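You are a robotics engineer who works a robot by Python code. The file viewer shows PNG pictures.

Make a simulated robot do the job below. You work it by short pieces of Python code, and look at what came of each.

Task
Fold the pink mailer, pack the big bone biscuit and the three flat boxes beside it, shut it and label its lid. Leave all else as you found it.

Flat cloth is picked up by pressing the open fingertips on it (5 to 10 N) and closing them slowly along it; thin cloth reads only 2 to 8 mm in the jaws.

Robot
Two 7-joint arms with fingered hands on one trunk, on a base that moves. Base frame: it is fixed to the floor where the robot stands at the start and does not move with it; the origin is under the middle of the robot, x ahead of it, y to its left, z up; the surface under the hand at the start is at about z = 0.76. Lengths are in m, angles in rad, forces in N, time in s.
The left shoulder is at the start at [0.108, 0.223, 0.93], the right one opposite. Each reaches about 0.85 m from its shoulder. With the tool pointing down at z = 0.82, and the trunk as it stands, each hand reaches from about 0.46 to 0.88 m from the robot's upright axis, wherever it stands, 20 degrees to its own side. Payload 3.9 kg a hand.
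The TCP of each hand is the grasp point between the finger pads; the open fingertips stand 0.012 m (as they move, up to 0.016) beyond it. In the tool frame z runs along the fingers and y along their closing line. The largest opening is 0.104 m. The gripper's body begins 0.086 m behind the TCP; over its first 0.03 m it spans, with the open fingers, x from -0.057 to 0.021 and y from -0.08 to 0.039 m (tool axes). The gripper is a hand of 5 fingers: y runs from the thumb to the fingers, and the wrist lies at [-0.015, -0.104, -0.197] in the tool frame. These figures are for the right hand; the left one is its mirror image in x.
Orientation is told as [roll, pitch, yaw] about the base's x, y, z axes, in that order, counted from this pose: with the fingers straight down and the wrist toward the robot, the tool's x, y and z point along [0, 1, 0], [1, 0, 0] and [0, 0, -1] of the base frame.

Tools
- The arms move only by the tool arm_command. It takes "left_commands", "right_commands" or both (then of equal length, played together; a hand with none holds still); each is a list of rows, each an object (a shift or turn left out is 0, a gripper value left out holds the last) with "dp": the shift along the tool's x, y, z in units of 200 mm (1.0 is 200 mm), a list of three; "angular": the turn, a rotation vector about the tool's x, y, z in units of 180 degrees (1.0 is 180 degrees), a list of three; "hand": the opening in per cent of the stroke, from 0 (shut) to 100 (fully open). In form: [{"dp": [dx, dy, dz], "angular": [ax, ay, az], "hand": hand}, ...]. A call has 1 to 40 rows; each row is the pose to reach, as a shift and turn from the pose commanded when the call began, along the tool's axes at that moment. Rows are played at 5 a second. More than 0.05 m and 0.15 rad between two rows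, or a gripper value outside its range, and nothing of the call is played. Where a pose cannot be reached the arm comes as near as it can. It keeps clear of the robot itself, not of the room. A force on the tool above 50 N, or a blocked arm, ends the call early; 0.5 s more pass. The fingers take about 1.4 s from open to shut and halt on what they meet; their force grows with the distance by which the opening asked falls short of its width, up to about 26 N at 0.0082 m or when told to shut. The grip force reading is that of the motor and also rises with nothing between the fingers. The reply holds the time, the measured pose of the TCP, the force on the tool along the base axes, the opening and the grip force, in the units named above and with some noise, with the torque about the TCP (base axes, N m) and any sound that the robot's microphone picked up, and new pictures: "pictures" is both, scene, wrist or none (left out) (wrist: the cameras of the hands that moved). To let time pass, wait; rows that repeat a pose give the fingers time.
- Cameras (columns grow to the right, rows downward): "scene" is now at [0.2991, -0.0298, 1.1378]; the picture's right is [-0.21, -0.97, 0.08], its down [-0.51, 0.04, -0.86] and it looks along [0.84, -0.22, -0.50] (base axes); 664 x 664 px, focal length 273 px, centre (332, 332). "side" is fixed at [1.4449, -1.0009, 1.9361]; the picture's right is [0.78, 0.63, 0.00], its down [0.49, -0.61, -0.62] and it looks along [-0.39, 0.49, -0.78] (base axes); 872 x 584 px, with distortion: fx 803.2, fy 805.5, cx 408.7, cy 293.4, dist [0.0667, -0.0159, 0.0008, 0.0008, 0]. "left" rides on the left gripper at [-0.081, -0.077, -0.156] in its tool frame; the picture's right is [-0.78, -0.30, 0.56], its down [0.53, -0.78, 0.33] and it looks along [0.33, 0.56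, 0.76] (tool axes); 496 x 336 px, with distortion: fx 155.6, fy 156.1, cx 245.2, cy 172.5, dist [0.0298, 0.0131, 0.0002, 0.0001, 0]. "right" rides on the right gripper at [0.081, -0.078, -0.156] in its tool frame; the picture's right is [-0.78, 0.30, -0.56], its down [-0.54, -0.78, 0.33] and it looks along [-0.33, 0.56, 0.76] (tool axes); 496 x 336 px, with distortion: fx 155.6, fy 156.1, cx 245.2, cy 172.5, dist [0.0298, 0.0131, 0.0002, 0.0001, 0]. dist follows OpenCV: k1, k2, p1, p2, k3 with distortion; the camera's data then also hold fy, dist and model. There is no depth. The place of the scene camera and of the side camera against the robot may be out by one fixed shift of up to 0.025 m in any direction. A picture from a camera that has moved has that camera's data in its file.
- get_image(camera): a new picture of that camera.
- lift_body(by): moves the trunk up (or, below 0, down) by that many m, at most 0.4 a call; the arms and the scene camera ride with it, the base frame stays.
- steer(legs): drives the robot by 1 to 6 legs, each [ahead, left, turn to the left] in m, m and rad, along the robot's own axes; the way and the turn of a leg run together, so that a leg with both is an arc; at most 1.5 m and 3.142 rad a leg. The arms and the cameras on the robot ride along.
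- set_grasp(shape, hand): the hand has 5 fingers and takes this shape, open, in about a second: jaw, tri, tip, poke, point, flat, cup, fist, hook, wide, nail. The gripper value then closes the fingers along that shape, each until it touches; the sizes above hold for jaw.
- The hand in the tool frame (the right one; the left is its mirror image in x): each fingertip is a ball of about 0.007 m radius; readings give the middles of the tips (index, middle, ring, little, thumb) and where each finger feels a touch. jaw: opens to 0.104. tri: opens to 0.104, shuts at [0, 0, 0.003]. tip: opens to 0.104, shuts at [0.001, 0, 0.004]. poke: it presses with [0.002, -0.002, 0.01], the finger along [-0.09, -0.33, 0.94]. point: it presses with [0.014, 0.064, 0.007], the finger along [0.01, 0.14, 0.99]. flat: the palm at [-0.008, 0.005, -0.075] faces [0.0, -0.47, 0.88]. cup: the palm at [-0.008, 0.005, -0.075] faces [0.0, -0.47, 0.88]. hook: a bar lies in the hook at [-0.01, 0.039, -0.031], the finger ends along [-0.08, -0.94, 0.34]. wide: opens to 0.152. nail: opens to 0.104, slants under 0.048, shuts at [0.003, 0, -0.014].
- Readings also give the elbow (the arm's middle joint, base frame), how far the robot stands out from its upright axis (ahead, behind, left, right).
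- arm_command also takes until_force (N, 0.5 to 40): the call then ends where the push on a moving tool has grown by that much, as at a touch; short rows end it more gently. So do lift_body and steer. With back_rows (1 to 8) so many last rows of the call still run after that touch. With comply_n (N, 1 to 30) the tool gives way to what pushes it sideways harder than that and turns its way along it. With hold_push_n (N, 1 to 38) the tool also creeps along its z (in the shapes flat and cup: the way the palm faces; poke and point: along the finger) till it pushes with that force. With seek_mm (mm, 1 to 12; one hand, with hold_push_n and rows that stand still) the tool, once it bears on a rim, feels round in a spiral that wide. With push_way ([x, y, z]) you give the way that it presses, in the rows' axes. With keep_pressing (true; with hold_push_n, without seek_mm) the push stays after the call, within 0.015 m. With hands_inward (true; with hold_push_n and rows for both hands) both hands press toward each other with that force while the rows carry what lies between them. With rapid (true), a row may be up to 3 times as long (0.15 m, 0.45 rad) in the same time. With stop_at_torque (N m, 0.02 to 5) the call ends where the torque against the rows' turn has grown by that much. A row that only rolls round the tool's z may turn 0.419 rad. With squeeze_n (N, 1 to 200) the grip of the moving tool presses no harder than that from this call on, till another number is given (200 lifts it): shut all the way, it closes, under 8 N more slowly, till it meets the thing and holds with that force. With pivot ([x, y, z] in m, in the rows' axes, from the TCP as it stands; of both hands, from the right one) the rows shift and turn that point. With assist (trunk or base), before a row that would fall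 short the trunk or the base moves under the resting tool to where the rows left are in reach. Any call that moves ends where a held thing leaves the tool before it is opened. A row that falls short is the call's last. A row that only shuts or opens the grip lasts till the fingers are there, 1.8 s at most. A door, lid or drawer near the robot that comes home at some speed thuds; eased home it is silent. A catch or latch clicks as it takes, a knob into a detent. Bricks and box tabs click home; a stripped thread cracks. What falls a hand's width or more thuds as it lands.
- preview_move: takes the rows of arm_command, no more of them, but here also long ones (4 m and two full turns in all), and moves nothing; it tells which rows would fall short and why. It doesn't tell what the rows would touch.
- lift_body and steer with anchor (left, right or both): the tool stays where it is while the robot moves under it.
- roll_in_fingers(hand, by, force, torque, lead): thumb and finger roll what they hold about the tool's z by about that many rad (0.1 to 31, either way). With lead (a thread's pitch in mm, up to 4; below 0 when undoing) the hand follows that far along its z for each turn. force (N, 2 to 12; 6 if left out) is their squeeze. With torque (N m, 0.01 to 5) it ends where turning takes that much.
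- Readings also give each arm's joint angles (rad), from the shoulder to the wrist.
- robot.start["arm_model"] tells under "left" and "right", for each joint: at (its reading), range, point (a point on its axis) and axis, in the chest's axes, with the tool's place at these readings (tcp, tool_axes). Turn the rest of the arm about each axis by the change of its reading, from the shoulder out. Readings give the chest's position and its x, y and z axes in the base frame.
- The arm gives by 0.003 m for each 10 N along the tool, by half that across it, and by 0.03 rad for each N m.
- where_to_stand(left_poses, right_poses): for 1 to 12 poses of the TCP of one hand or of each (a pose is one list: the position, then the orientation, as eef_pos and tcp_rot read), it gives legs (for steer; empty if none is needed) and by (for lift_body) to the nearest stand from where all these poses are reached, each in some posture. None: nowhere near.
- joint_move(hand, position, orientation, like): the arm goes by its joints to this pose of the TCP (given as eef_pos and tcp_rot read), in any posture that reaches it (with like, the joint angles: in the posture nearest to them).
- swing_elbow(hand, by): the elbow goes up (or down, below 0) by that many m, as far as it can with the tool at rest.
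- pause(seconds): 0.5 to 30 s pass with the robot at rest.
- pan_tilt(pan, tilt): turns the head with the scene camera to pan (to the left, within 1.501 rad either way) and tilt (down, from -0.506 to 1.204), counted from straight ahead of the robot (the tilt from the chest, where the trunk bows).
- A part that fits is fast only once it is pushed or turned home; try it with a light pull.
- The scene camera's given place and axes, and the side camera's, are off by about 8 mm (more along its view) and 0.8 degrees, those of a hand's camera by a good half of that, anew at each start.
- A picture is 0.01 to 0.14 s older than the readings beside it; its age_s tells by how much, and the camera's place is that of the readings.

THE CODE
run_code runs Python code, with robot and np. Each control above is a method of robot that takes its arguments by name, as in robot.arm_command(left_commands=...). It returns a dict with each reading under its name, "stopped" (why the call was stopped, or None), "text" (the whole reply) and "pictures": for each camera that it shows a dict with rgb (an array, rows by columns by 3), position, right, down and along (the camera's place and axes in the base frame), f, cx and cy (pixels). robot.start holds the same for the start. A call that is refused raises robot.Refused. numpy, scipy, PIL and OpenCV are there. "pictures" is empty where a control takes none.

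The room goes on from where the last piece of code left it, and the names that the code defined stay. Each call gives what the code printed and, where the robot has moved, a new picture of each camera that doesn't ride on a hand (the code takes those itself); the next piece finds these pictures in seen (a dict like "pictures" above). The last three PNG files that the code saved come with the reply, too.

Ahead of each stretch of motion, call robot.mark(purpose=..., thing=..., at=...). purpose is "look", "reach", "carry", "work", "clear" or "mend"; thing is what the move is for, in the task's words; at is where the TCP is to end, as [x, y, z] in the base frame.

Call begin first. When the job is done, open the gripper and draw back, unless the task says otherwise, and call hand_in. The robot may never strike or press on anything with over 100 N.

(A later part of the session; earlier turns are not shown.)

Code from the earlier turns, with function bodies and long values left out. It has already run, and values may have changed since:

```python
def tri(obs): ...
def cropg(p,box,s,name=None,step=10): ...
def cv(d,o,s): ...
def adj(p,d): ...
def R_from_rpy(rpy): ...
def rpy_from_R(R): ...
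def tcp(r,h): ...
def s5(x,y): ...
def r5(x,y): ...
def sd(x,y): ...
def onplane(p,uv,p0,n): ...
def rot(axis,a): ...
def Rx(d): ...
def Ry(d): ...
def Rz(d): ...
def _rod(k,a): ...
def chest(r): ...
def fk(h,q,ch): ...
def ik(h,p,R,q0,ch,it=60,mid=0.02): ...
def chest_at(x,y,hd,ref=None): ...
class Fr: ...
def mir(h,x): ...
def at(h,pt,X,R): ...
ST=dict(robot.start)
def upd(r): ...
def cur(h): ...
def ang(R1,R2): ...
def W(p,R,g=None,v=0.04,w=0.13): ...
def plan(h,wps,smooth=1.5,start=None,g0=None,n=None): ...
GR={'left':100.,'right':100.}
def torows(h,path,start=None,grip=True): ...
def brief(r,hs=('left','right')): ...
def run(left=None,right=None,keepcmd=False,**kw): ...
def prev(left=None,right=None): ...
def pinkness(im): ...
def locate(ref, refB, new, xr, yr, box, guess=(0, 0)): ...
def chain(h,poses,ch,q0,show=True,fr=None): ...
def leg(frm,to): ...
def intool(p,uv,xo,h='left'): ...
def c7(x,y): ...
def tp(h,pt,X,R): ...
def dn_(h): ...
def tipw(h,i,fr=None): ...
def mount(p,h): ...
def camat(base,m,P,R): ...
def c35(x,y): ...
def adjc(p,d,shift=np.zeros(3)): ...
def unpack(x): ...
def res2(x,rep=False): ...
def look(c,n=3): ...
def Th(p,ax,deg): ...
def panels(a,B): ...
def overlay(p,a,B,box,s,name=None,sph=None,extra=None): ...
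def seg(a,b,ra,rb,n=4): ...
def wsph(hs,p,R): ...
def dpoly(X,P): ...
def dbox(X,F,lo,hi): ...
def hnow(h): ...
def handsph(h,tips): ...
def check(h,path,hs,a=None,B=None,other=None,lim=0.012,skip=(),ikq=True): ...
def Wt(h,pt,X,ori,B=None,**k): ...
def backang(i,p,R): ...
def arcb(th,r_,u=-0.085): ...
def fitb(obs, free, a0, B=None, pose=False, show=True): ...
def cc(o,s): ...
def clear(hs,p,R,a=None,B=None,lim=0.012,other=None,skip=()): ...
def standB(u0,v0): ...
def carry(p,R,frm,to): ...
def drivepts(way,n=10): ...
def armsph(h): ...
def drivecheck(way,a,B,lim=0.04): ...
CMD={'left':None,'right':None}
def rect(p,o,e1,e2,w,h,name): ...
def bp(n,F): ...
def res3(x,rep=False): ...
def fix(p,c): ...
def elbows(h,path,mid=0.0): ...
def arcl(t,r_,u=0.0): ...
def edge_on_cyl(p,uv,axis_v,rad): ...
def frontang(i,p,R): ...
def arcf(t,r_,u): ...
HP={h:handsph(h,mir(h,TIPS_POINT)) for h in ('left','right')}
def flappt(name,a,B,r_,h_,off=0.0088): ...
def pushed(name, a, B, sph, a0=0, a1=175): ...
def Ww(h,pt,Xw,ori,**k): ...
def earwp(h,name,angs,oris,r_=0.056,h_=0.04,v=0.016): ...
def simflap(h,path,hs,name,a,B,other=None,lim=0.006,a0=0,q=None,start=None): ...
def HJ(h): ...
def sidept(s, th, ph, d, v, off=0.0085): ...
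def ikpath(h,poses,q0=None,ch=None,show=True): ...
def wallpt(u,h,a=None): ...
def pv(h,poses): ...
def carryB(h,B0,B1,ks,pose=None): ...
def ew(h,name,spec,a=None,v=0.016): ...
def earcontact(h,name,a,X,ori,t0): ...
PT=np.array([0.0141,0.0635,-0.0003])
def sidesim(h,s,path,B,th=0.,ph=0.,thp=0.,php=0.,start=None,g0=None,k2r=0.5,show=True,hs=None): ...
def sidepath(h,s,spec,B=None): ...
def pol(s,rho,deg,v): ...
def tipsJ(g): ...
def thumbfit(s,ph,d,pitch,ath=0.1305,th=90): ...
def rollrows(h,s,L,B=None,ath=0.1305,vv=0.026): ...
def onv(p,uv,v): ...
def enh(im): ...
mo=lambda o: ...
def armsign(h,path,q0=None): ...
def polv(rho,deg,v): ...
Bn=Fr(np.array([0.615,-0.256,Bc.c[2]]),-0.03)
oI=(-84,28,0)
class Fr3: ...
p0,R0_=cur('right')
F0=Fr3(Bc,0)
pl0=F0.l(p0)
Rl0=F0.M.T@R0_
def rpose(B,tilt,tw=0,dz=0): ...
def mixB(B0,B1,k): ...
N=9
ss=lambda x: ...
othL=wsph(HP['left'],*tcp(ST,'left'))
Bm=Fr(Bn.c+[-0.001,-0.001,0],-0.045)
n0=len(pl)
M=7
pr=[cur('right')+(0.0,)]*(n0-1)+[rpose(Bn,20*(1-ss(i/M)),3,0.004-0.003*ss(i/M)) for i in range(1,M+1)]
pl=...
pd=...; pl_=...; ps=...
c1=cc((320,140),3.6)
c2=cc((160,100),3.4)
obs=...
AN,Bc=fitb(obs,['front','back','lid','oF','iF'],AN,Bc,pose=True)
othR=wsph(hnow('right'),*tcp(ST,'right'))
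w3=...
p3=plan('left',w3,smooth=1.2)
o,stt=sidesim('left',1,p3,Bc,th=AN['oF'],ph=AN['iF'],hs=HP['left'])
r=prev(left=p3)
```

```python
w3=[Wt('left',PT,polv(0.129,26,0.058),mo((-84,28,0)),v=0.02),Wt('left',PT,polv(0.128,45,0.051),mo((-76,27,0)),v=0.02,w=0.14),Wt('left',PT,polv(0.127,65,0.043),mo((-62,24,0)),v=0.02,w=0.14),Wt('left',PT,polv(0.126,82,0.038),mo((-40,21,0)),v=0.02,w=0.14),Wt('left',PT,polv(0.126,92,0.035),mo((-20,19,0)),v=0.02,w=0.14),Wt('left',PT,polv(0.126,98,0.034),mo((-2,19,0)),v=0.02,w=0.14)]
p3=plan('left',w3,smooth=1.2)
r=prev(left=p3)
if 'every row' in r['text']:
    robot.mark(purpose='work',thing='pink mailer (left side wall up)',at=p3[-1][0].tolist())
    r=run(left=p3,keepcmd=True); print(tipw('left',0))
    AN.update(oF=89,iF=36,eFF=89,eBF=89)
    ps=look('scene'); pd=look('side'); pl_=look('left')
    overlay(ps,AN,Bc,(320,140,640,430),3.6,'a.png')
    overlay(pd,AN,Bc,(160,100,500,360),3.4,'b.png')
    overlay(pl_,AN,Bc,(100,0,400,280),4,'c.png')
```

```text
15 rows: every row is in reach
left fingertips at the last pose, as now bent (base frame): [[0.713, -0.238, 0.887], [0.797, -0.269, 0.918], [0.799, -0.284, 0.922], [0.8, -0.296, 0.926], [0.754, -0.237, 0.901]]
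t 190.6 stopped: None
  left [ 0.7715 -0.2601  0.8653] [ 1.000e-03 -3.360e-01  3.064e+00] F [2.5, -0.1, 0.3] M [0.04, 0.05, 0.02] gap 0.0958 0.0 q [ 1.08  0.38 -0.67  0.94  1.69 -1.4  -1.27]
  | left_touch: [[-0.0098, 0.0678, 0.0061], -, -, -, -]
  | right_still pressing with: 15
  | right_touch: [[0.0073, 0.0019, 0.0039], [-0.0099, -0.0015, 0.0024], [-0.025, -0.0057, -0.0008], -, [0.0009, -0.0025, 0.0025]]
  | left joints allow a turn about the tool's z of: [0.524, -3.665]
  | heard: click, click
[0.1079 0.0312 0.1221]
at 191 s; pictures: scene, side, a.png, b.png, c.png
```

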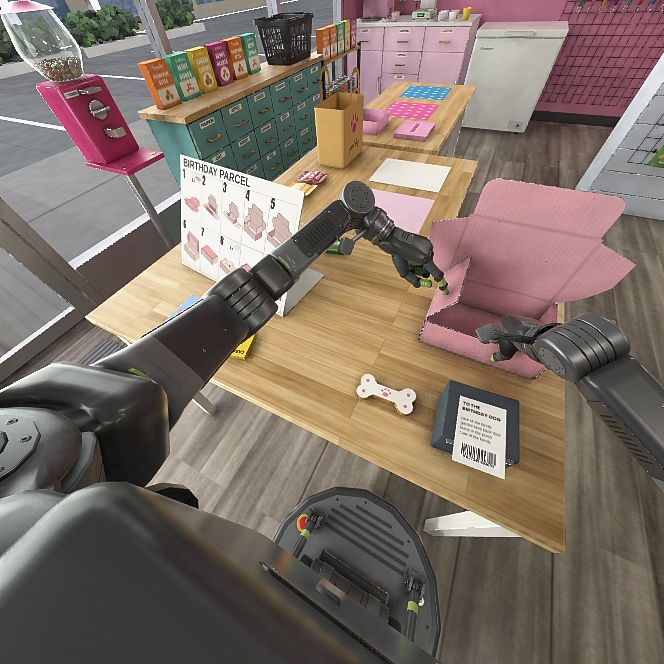

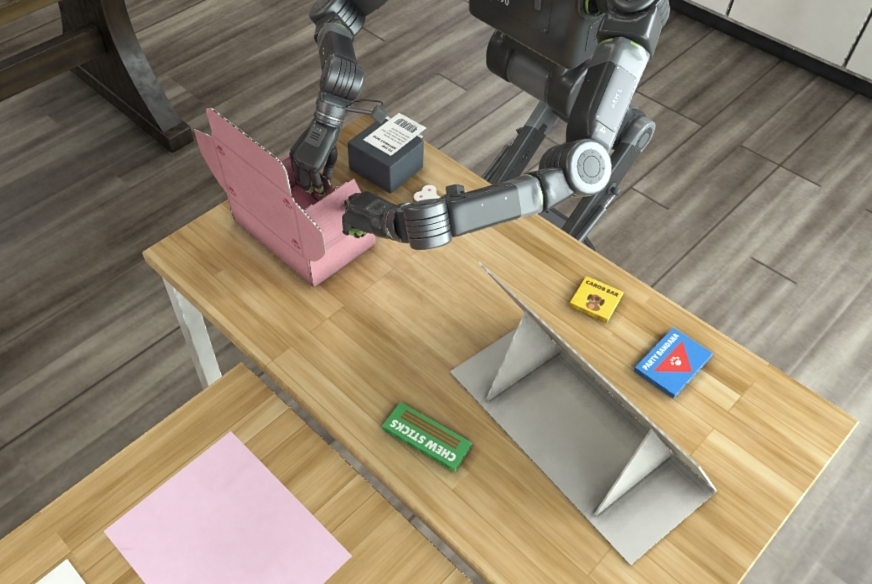

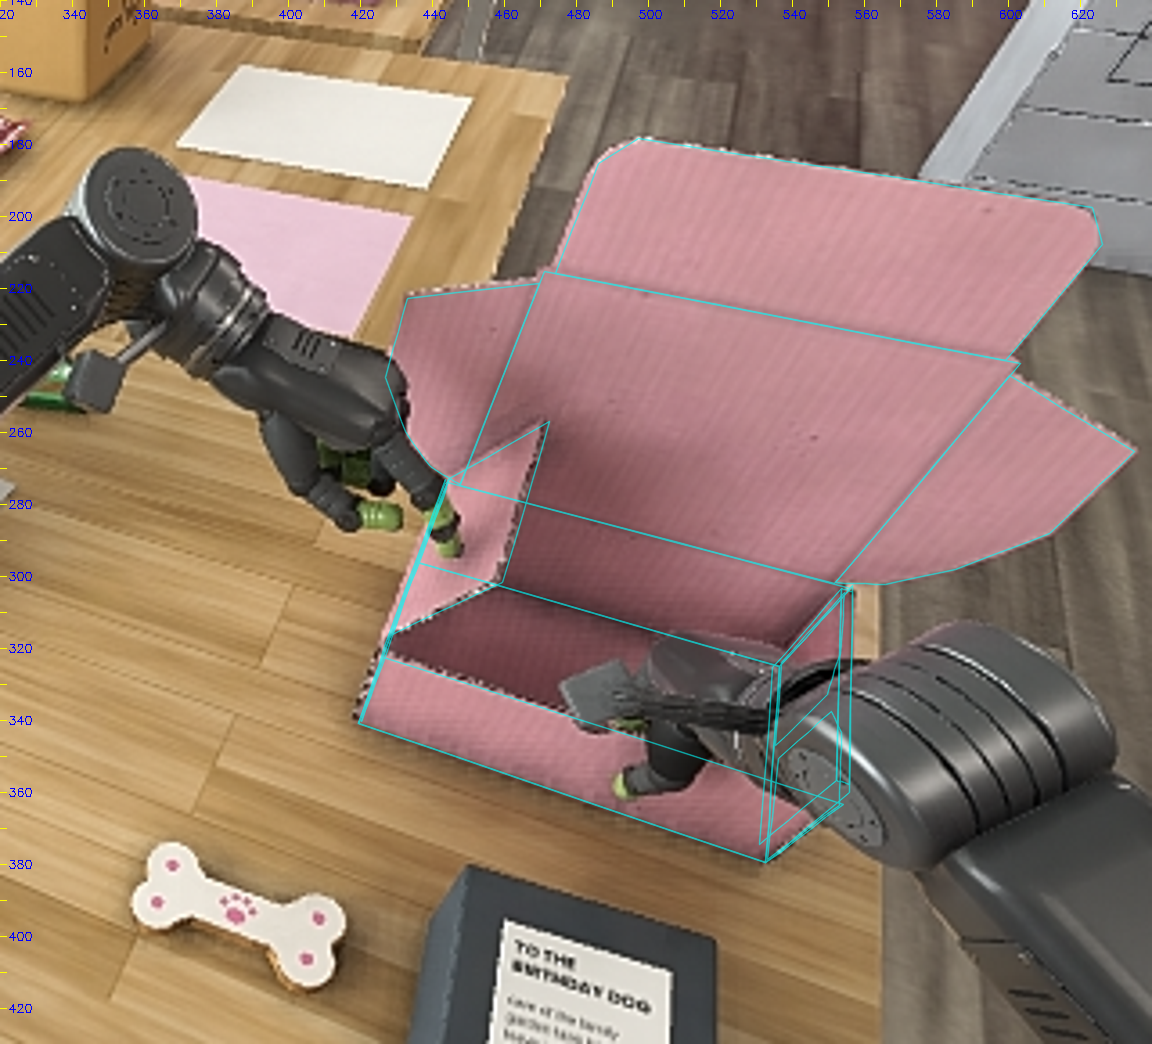

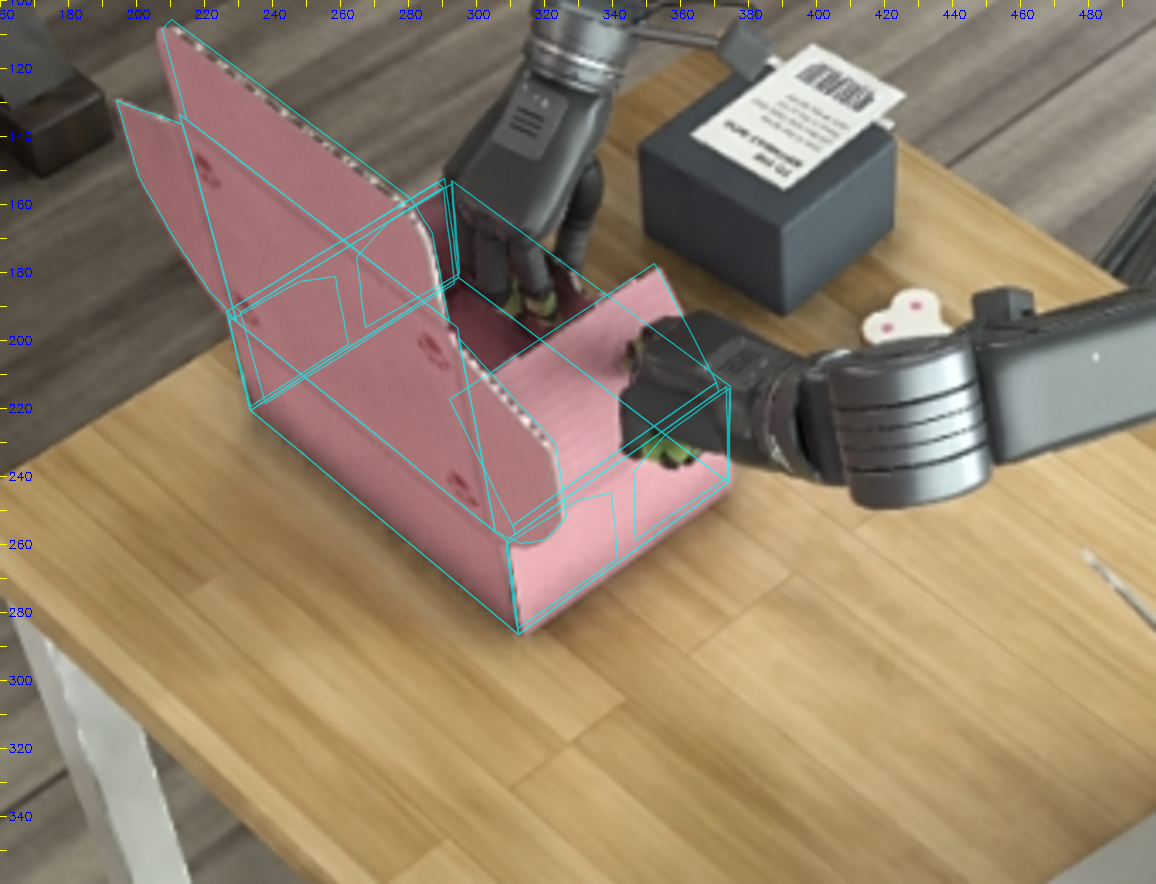

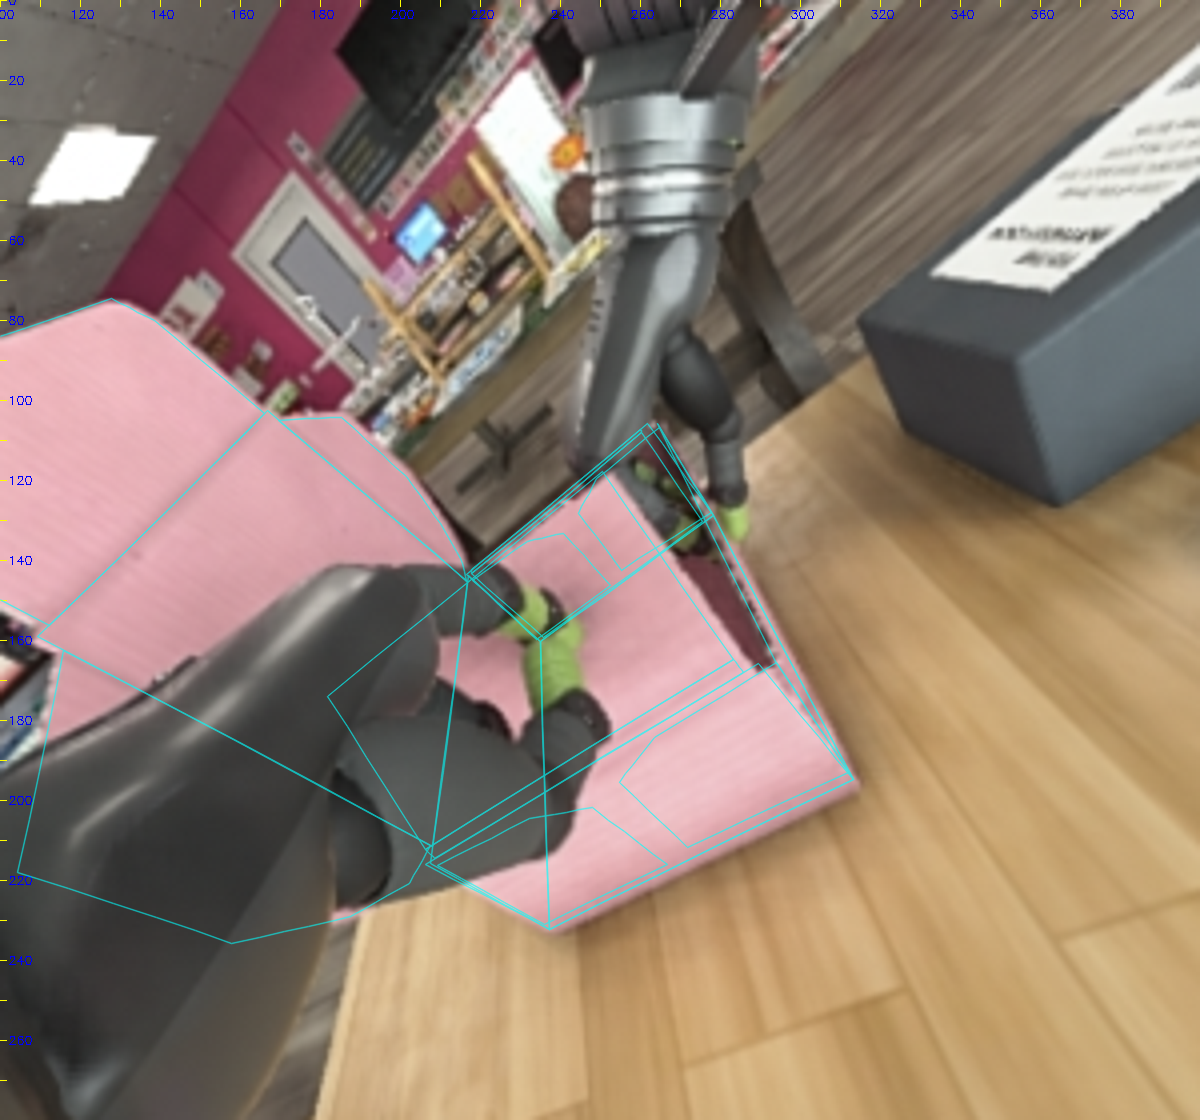

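```python
robot.mark(purpose='work',thing='pink mailer (left inner panel rolled in)',at=cur('left')[0].tolist())
r=robot.set_grasp(shape='jaw',hand='left'); brief(r,['left']); GR['left']=100; print(ST['left_fingertips']); print([tipw('left',i).tolist() for i in (0,1,2,4)])
ps=look('scene'); pd=look('side'); pl_=look('left'); pw=look('right')
overlay(ps,AN,Bc,(380,220,580,400),5.5,'a.png')
overlay(pw,AN,Bc,(0,0,496,336),2.3,'b.png')
overlay(pl_,AN,Bc,(150,60,350,260),5.5,'c.png')
```

```text
t 191.5 stopped: None
  left [ 0.7712 -0.2597  0.865 ] [ 0.    -0.333  3.067] F [2.2, 0.0, 1.0] M [0.01, 0.13, -0.08] gap 0.0976 0.1 q [ 1.08  0.38 -0.67  0.94  1.69 -1.39 -1.26]
  | left_touch: [[-0.0121, 0.0641, 0.0068], -, -, -, -]
  | right_still pressing with: 15
  | right_touch: [[0.0072, 0.0021, 0.0049], [-0.01, -0.0023, 0.0014], [-0.0256, -0.0048, -0.0003], -, [-0.0002, -0.0027, 0.0021]]
[[-0.0063, 0.0575, 0.0029], [0.0114, 0.0548, 0.0055], [0.028, 0.0498, 0.0021], [0.0428, 0.047, -0.0135], [-0.002, -0.0532, 0.0028]]
[[0.1095, 0.0233, 0.1181], [0.1118, 0.0057, 0.1148], [0.1183, -0.0107, 0.1163], [0.2142, 0.0229, 0.082]]
at 192 s; pictures: scene, side, a.png, b.png, c.png
```

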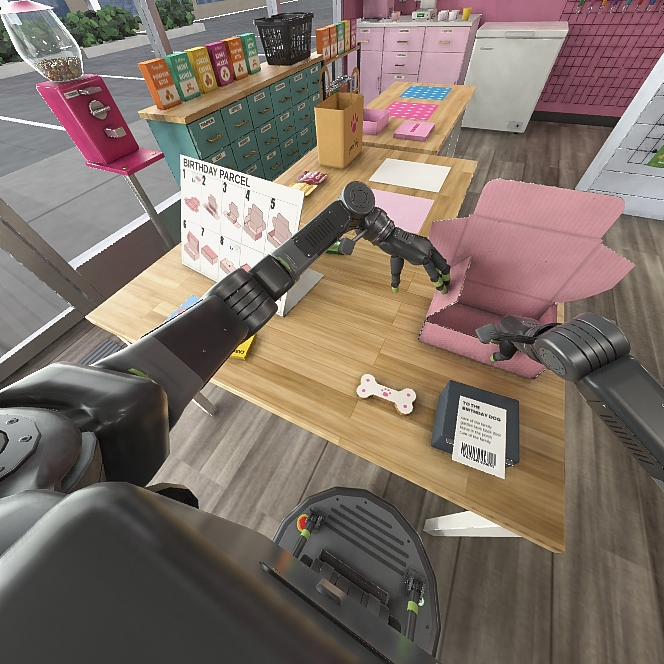

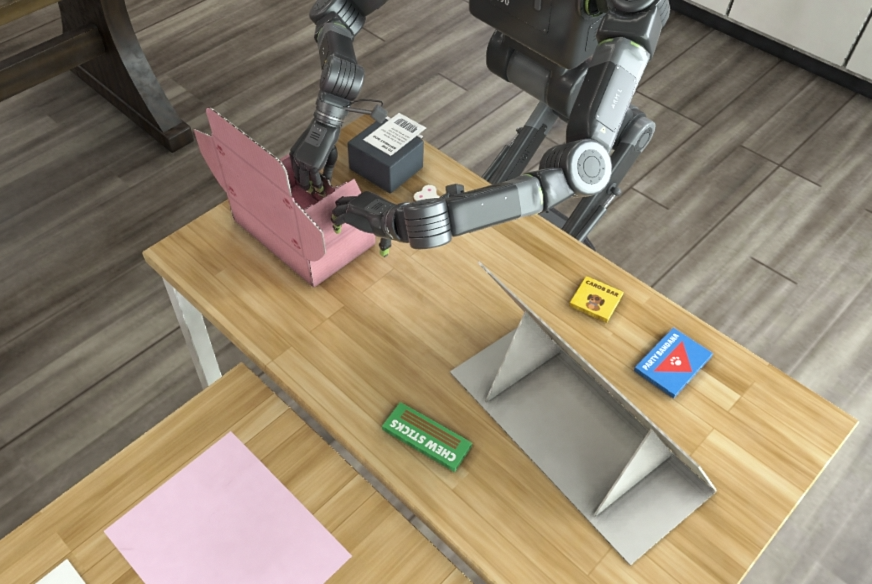

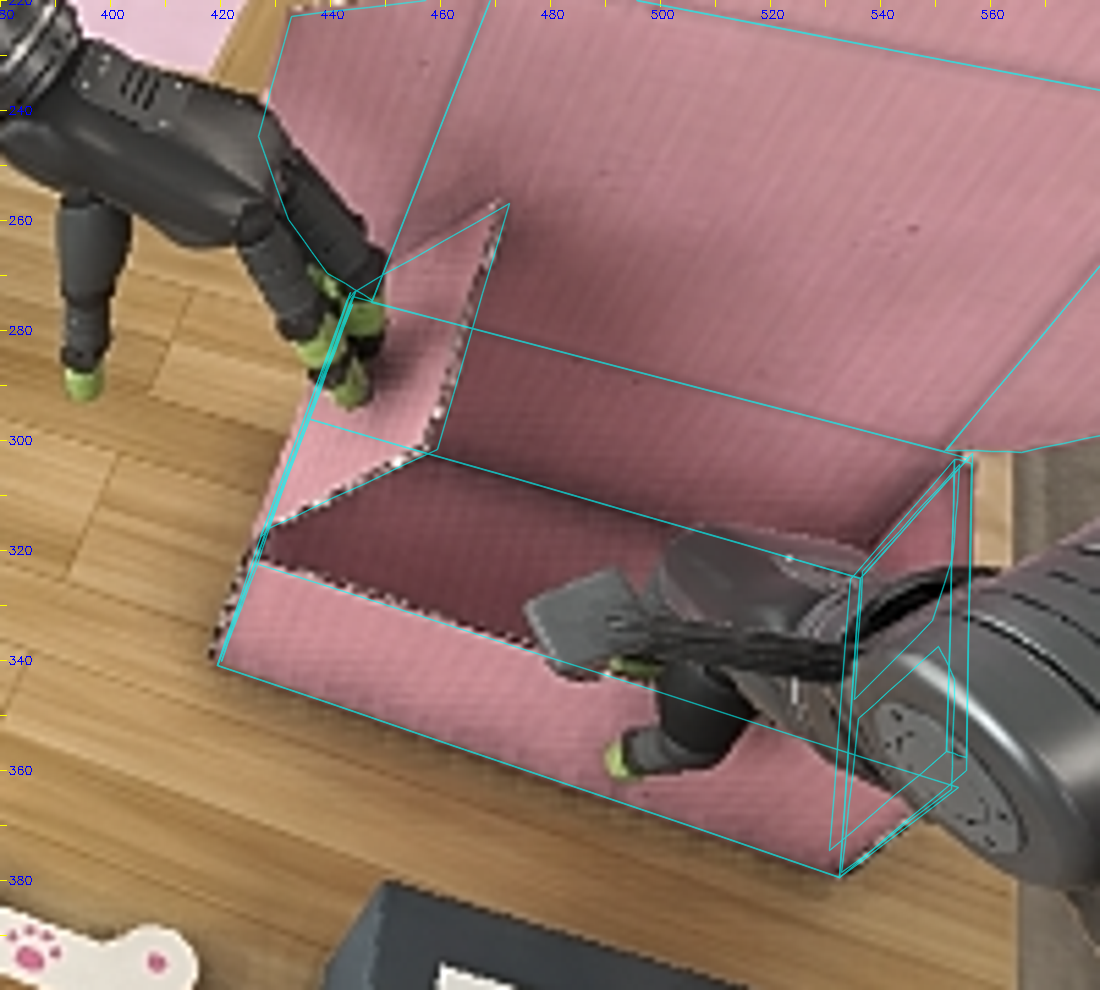

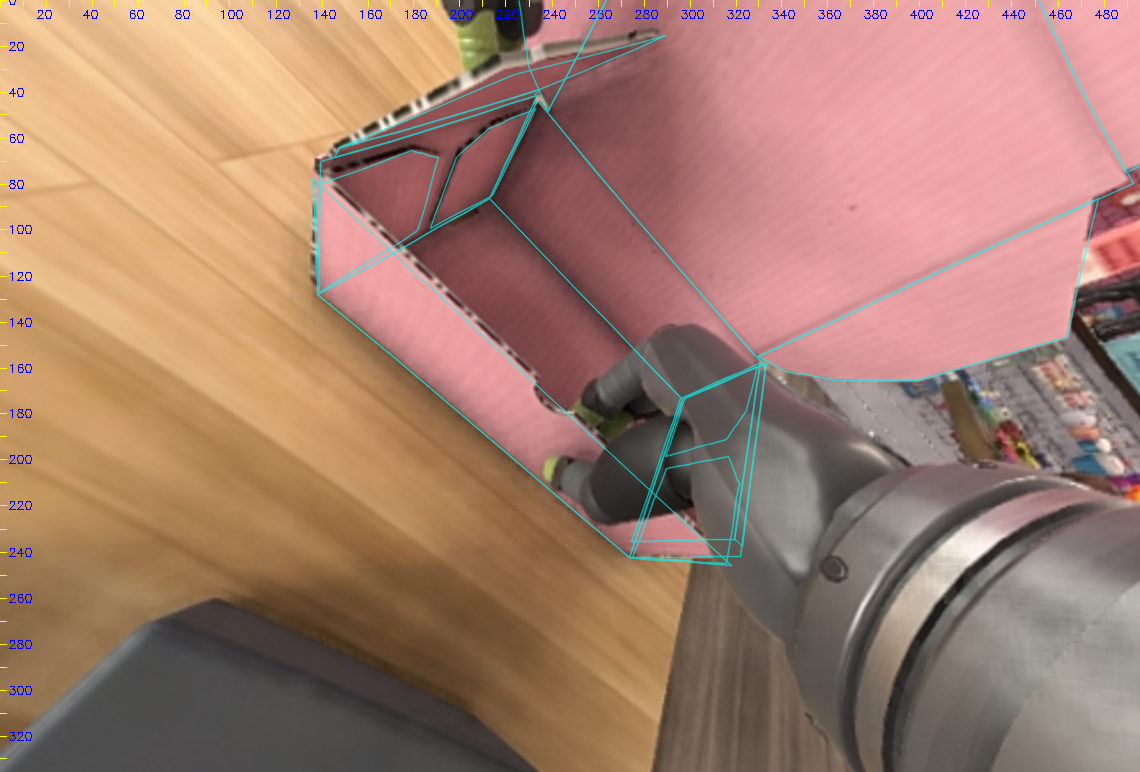

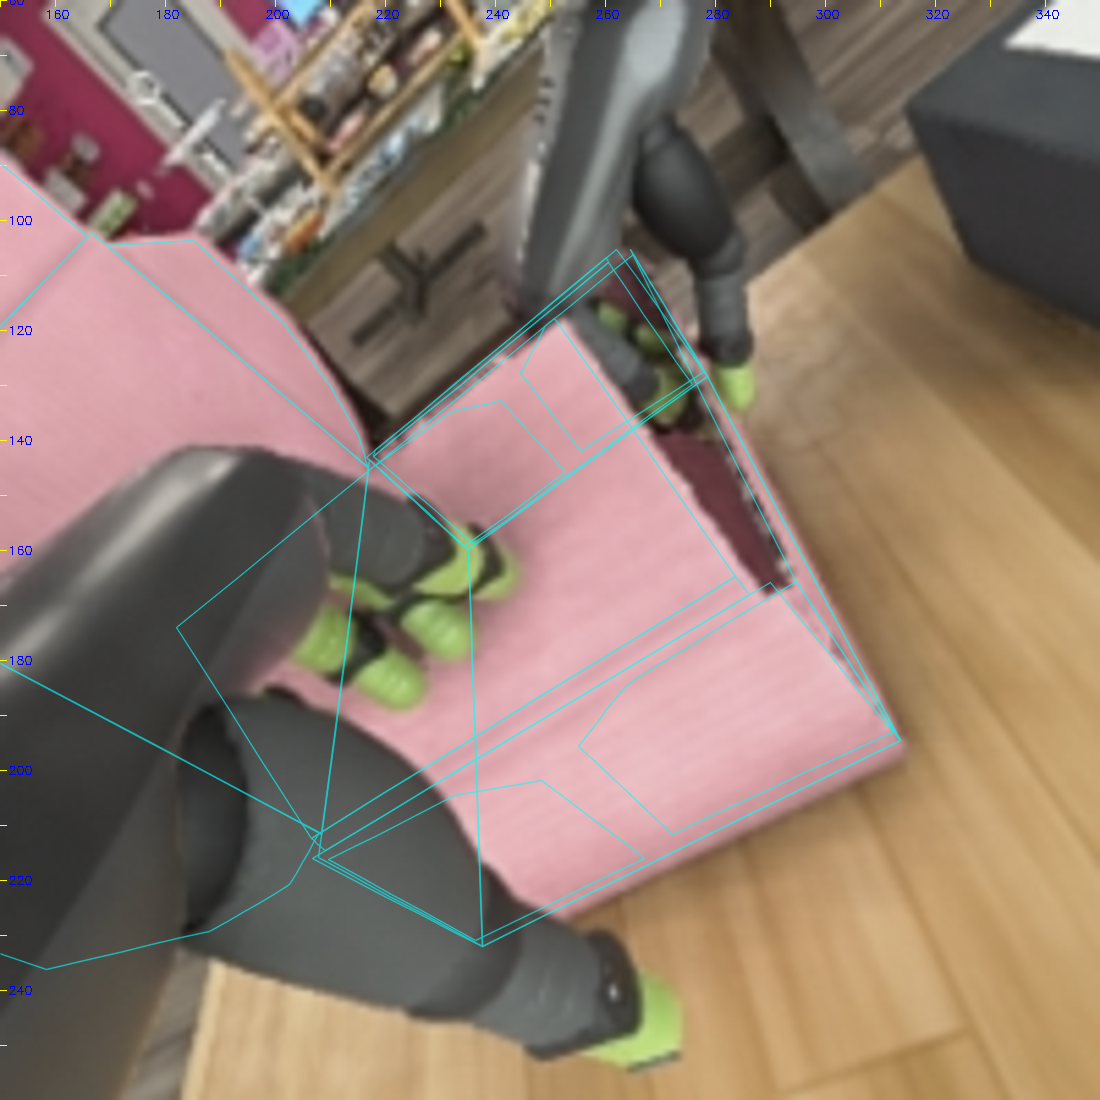

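```python
pl=rollrows('left',1,[(37,88,19,0.042),(43,76,19.5,0.043),(52,64,20,0.0435),(63,54,20,0.043),(76,48,20,0.042),(89,42,20,0.0412),(102,42,18,None),(114,42,15,None),(126,38.5,11,None),(137,34,7,None)],vv=0.026,ath=0.1308)
for h_,g,pitch in [(0.049,27,2),(0.047,20,-3)]:
    p,R=at('left',tipsJ(g)[4],Bc.w((0.1308,0.02,h_)),Bc.ori(180,pitch)); pl.append((p,R,float(g))); print(np.round(Bc.l(p+R@mir('left',tipsJ(g)[0])),4))
print([clear(HJ('left')(g),p,R,None,Bc,0.015,othR) for p,R,g in pl]); armsign('left',pl)
r=prev(left=pl)
if 'every row' in r['text']:
    robot.mark(purpose='work',thing='pink mailer (left inner panel rolled in)',at=pl[-1][0].tolist())
    r=run(left=pl,keepcmd=True); print([tipw('left',i).tolist() for i in (0,1,2,4)],np.round(Bc.l(tcp(ST,'left')[0]),4))
    AN.update(oF=90,iF=160,eFF=90,eBF=90)
    ps=look('scene'); pd=look('side'); pl_=look('left'); pw=look('right')
    overlay(ps,AN,Bc,(380,220,580,400),5.5,'a.png')
    overlay(pw,AN,Bc,(110,10,290,150),6,'b.png')
```

```text
37 88 0.042 [0.2022 0.02   0.0901] | 43 76 0.043 [0.1852 0.02   0.0919] | 52 64 0.0435 [0.1668 0.02   0.0914] | 63 54 0.043 [0.1511 0.02   0.0883] | 76 48 0.042 [0.1405 0.02   0.0814] | 89 42 0.0412 [0.1317 0.02   0.0739] | 102 42 0.041 [0.1311 0.02   0.0659] | 114 42 0.0426 [0.1311 0.02   0.059 ] | 126 38.5 0.0425 [0.131  0.02   0.0546] | 137 34 0.0424 [0.1309 0.02   0.0514] | 
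[0.0877 0.026  0.0495]
[0.0951 0.026  0.0441]
[{}, {}, {}, {}, {}, {}, {}, {}, {}, {}, {}, {}]
arm-sign [71, 79, 88, 97, 103, 107, 112, 118, 126, 133, 142, 151]
12 rows: every row is in reach
left fingertips at the last pose, as now bent (base frame): [[0.664, -0.24, 0.805], [0.664, -0.258, 0.803], [0.666, -0.276, 0.806], [0.666, -0.291, 0.823], [0.775, -0.258, 0.811]]
t 194.4 stopped: None
  left [ 0.7247 -0.2568  0.8164] [0.008 0.055 3.033] F [12.7, -3.4, 13.0] M [-0.04, 0.02, -0.03] gap 0.0267 24.8 q [ 1.2   0.21 -0.94  0.84  1.42 -1.36 -1.11]
  | left_touch: [[-0.0054, 0.0125, 0.0027], [0.0144, 0.0127, 0.0069], -, -, [0.0005, -0.007, -0.0011]]
  | right_still pressing with: 15
  | right_touch: [[0.0072, 0.0015, 0.0051], [-0.011, -0.0016, 0.0034], [-0.0255, -0.0052, 0.0004], -, [-0.0018, -0.0029, 0.0016]]
  | left joints allow a turn about the tool's z of: [0.349, -2.967]
[[0.1029, 0.0221, 0.0509], [0.1013, 0.0057, 0.0502], [0.0973, -0.0099, 0.0523], [0.1302, 0.0165, 0.0541]] [0.1184 0.0168 0.0534]
at 194 s; pictures: scene, side, a.png, b.png
```

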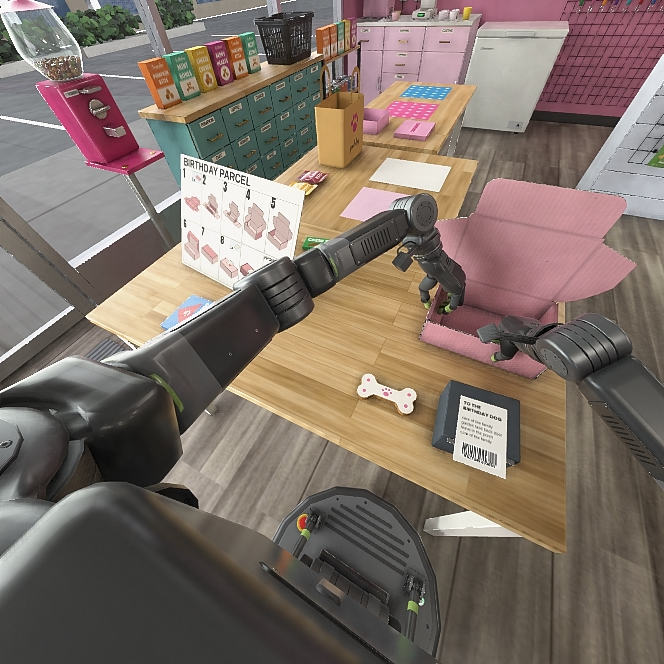

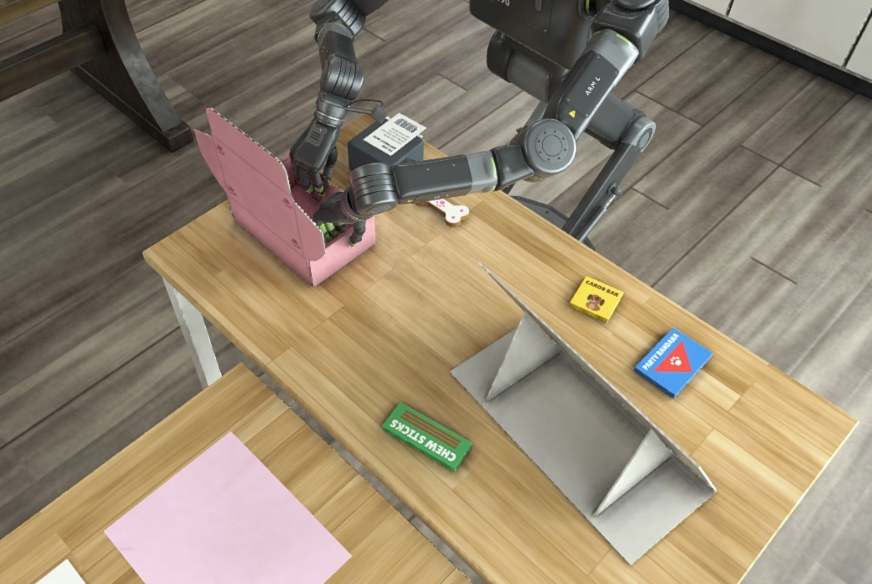

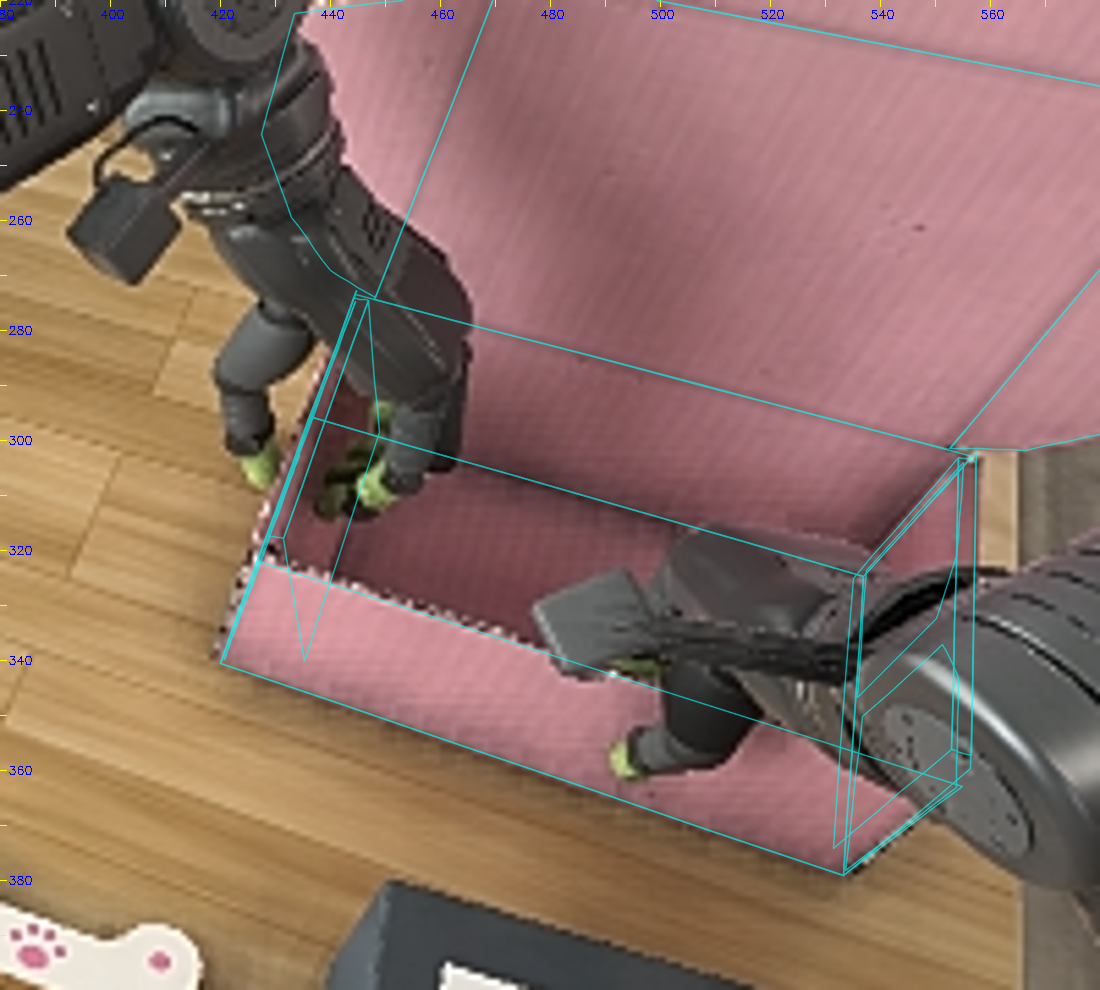

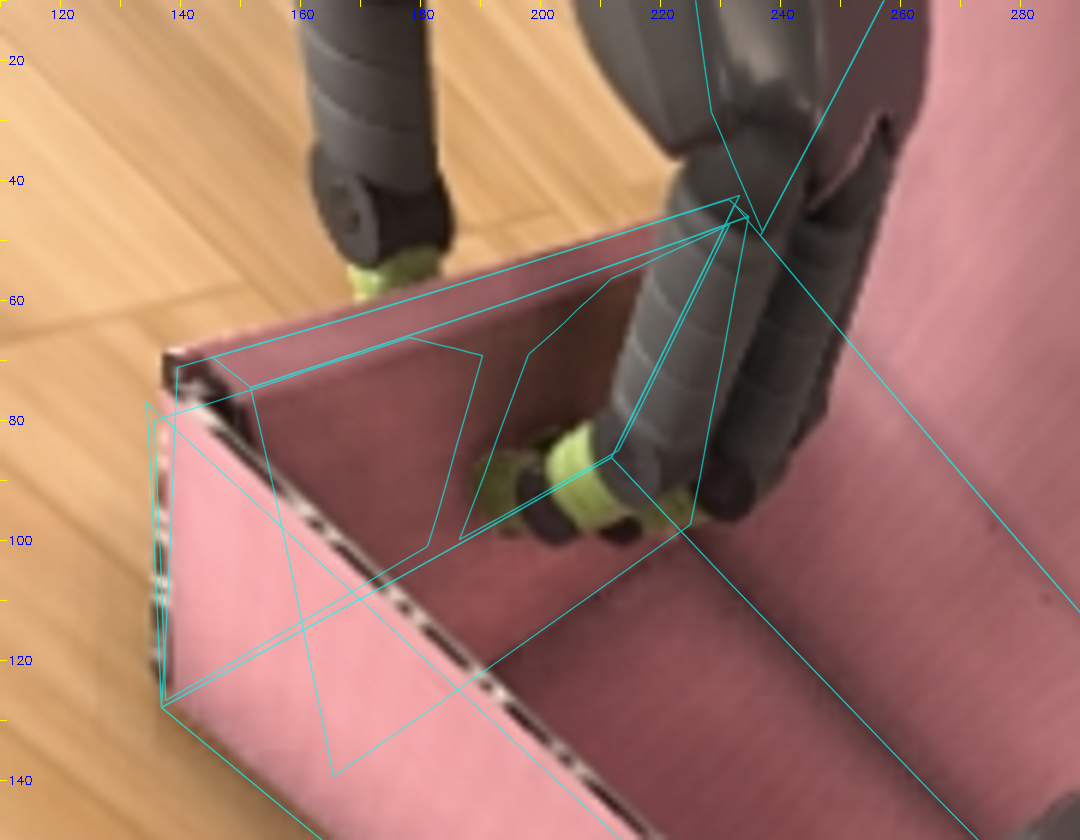

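```python
pl=[(Bc.w((a_,0.0185,h_)),Bc.ori(180,pi_),0.0) for a_,h_,pi_ in [(0.1165,0.050,-2),(0.1180,0.0515,2),(0.1190,0.052,6),(0.1200,0.0522,10),(0.1210,0.0524,14),(0.1215,0.0525,17),(0.122,0.0525,20)]]
r=prev(left=pl)
if 'every row' in r['text']:
    robot.mark(purpose='work',thing='pink mailer (left inner panel, tabs home)',at=pl[-1][0].tolist())
    r=run(left=pl,keepcmd=True,squeeze_n=200); print([tipw('left',i).tolist() for i in (0,1,2,4)],np.round(Bc.l(tcp(ST,'left')[0]),4))
    AN.update(iF=180)
    ps=look('scene'); pd=look('side'); pl_=look('left'); pw=look('right')
    overlay(ps,AN,Bc,(380,220,580,400),5.5,'a.png')
    overlay(pw,AN,Bc,(110,10,290,150),6,'b.png')
```

```text
7 rows: every row is in reach
left fingertips at the last pose, as now bent (base frame): [[0.714, -0.248, 0.818], [0.712, -0.265, 0.818], [0.707, -0.281, 0.822], [0.707, -0.296, 0.834], [0.741, -0.257, 0.81]]
t 196.3 stopped: None
  left [ 0.7311 -0.2572  0.8166] [ 0.005 -0.342  3.03 ] F [5.8, 0.2, 6.7] M [0.04, -0.24, -0.16] gap 0.0233 26.0 q [ 1.08  0.26 -0.7   0.76  1.67 -1.34 -1.4 ]
  | left_touch: [[-0.0054, 0.0141, 0.0028], [0.011, 0.0145, 0.0031], [0.0278, 0.0141, -0.0005], [0.0416, 0.0161, -0.012], [0.0001, -0.0024, 0.0]]
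  | right_still pressing with: 15
  | right_touch: [[0.0067, 0.0017, 0.005], [-0.0098, -0.0021, 0.0026], [-0.0264, -0.0046, 0.0003], -, [-0.0009, -0.0028, 0.0017]]
  | left joints allow a turn about the tool's z of: [0.349, -3.491]
[[0.1073, 0.0226, 0.0571], [0.1055, 0.0064, 0.0562], [0.1068, -0.0116, 0.06], [0.1304, 0.0168, 0.0527]] [0.1248 0.0171 0.0536]
at 196 s; pictures: scene, side, a.png, b.png
```

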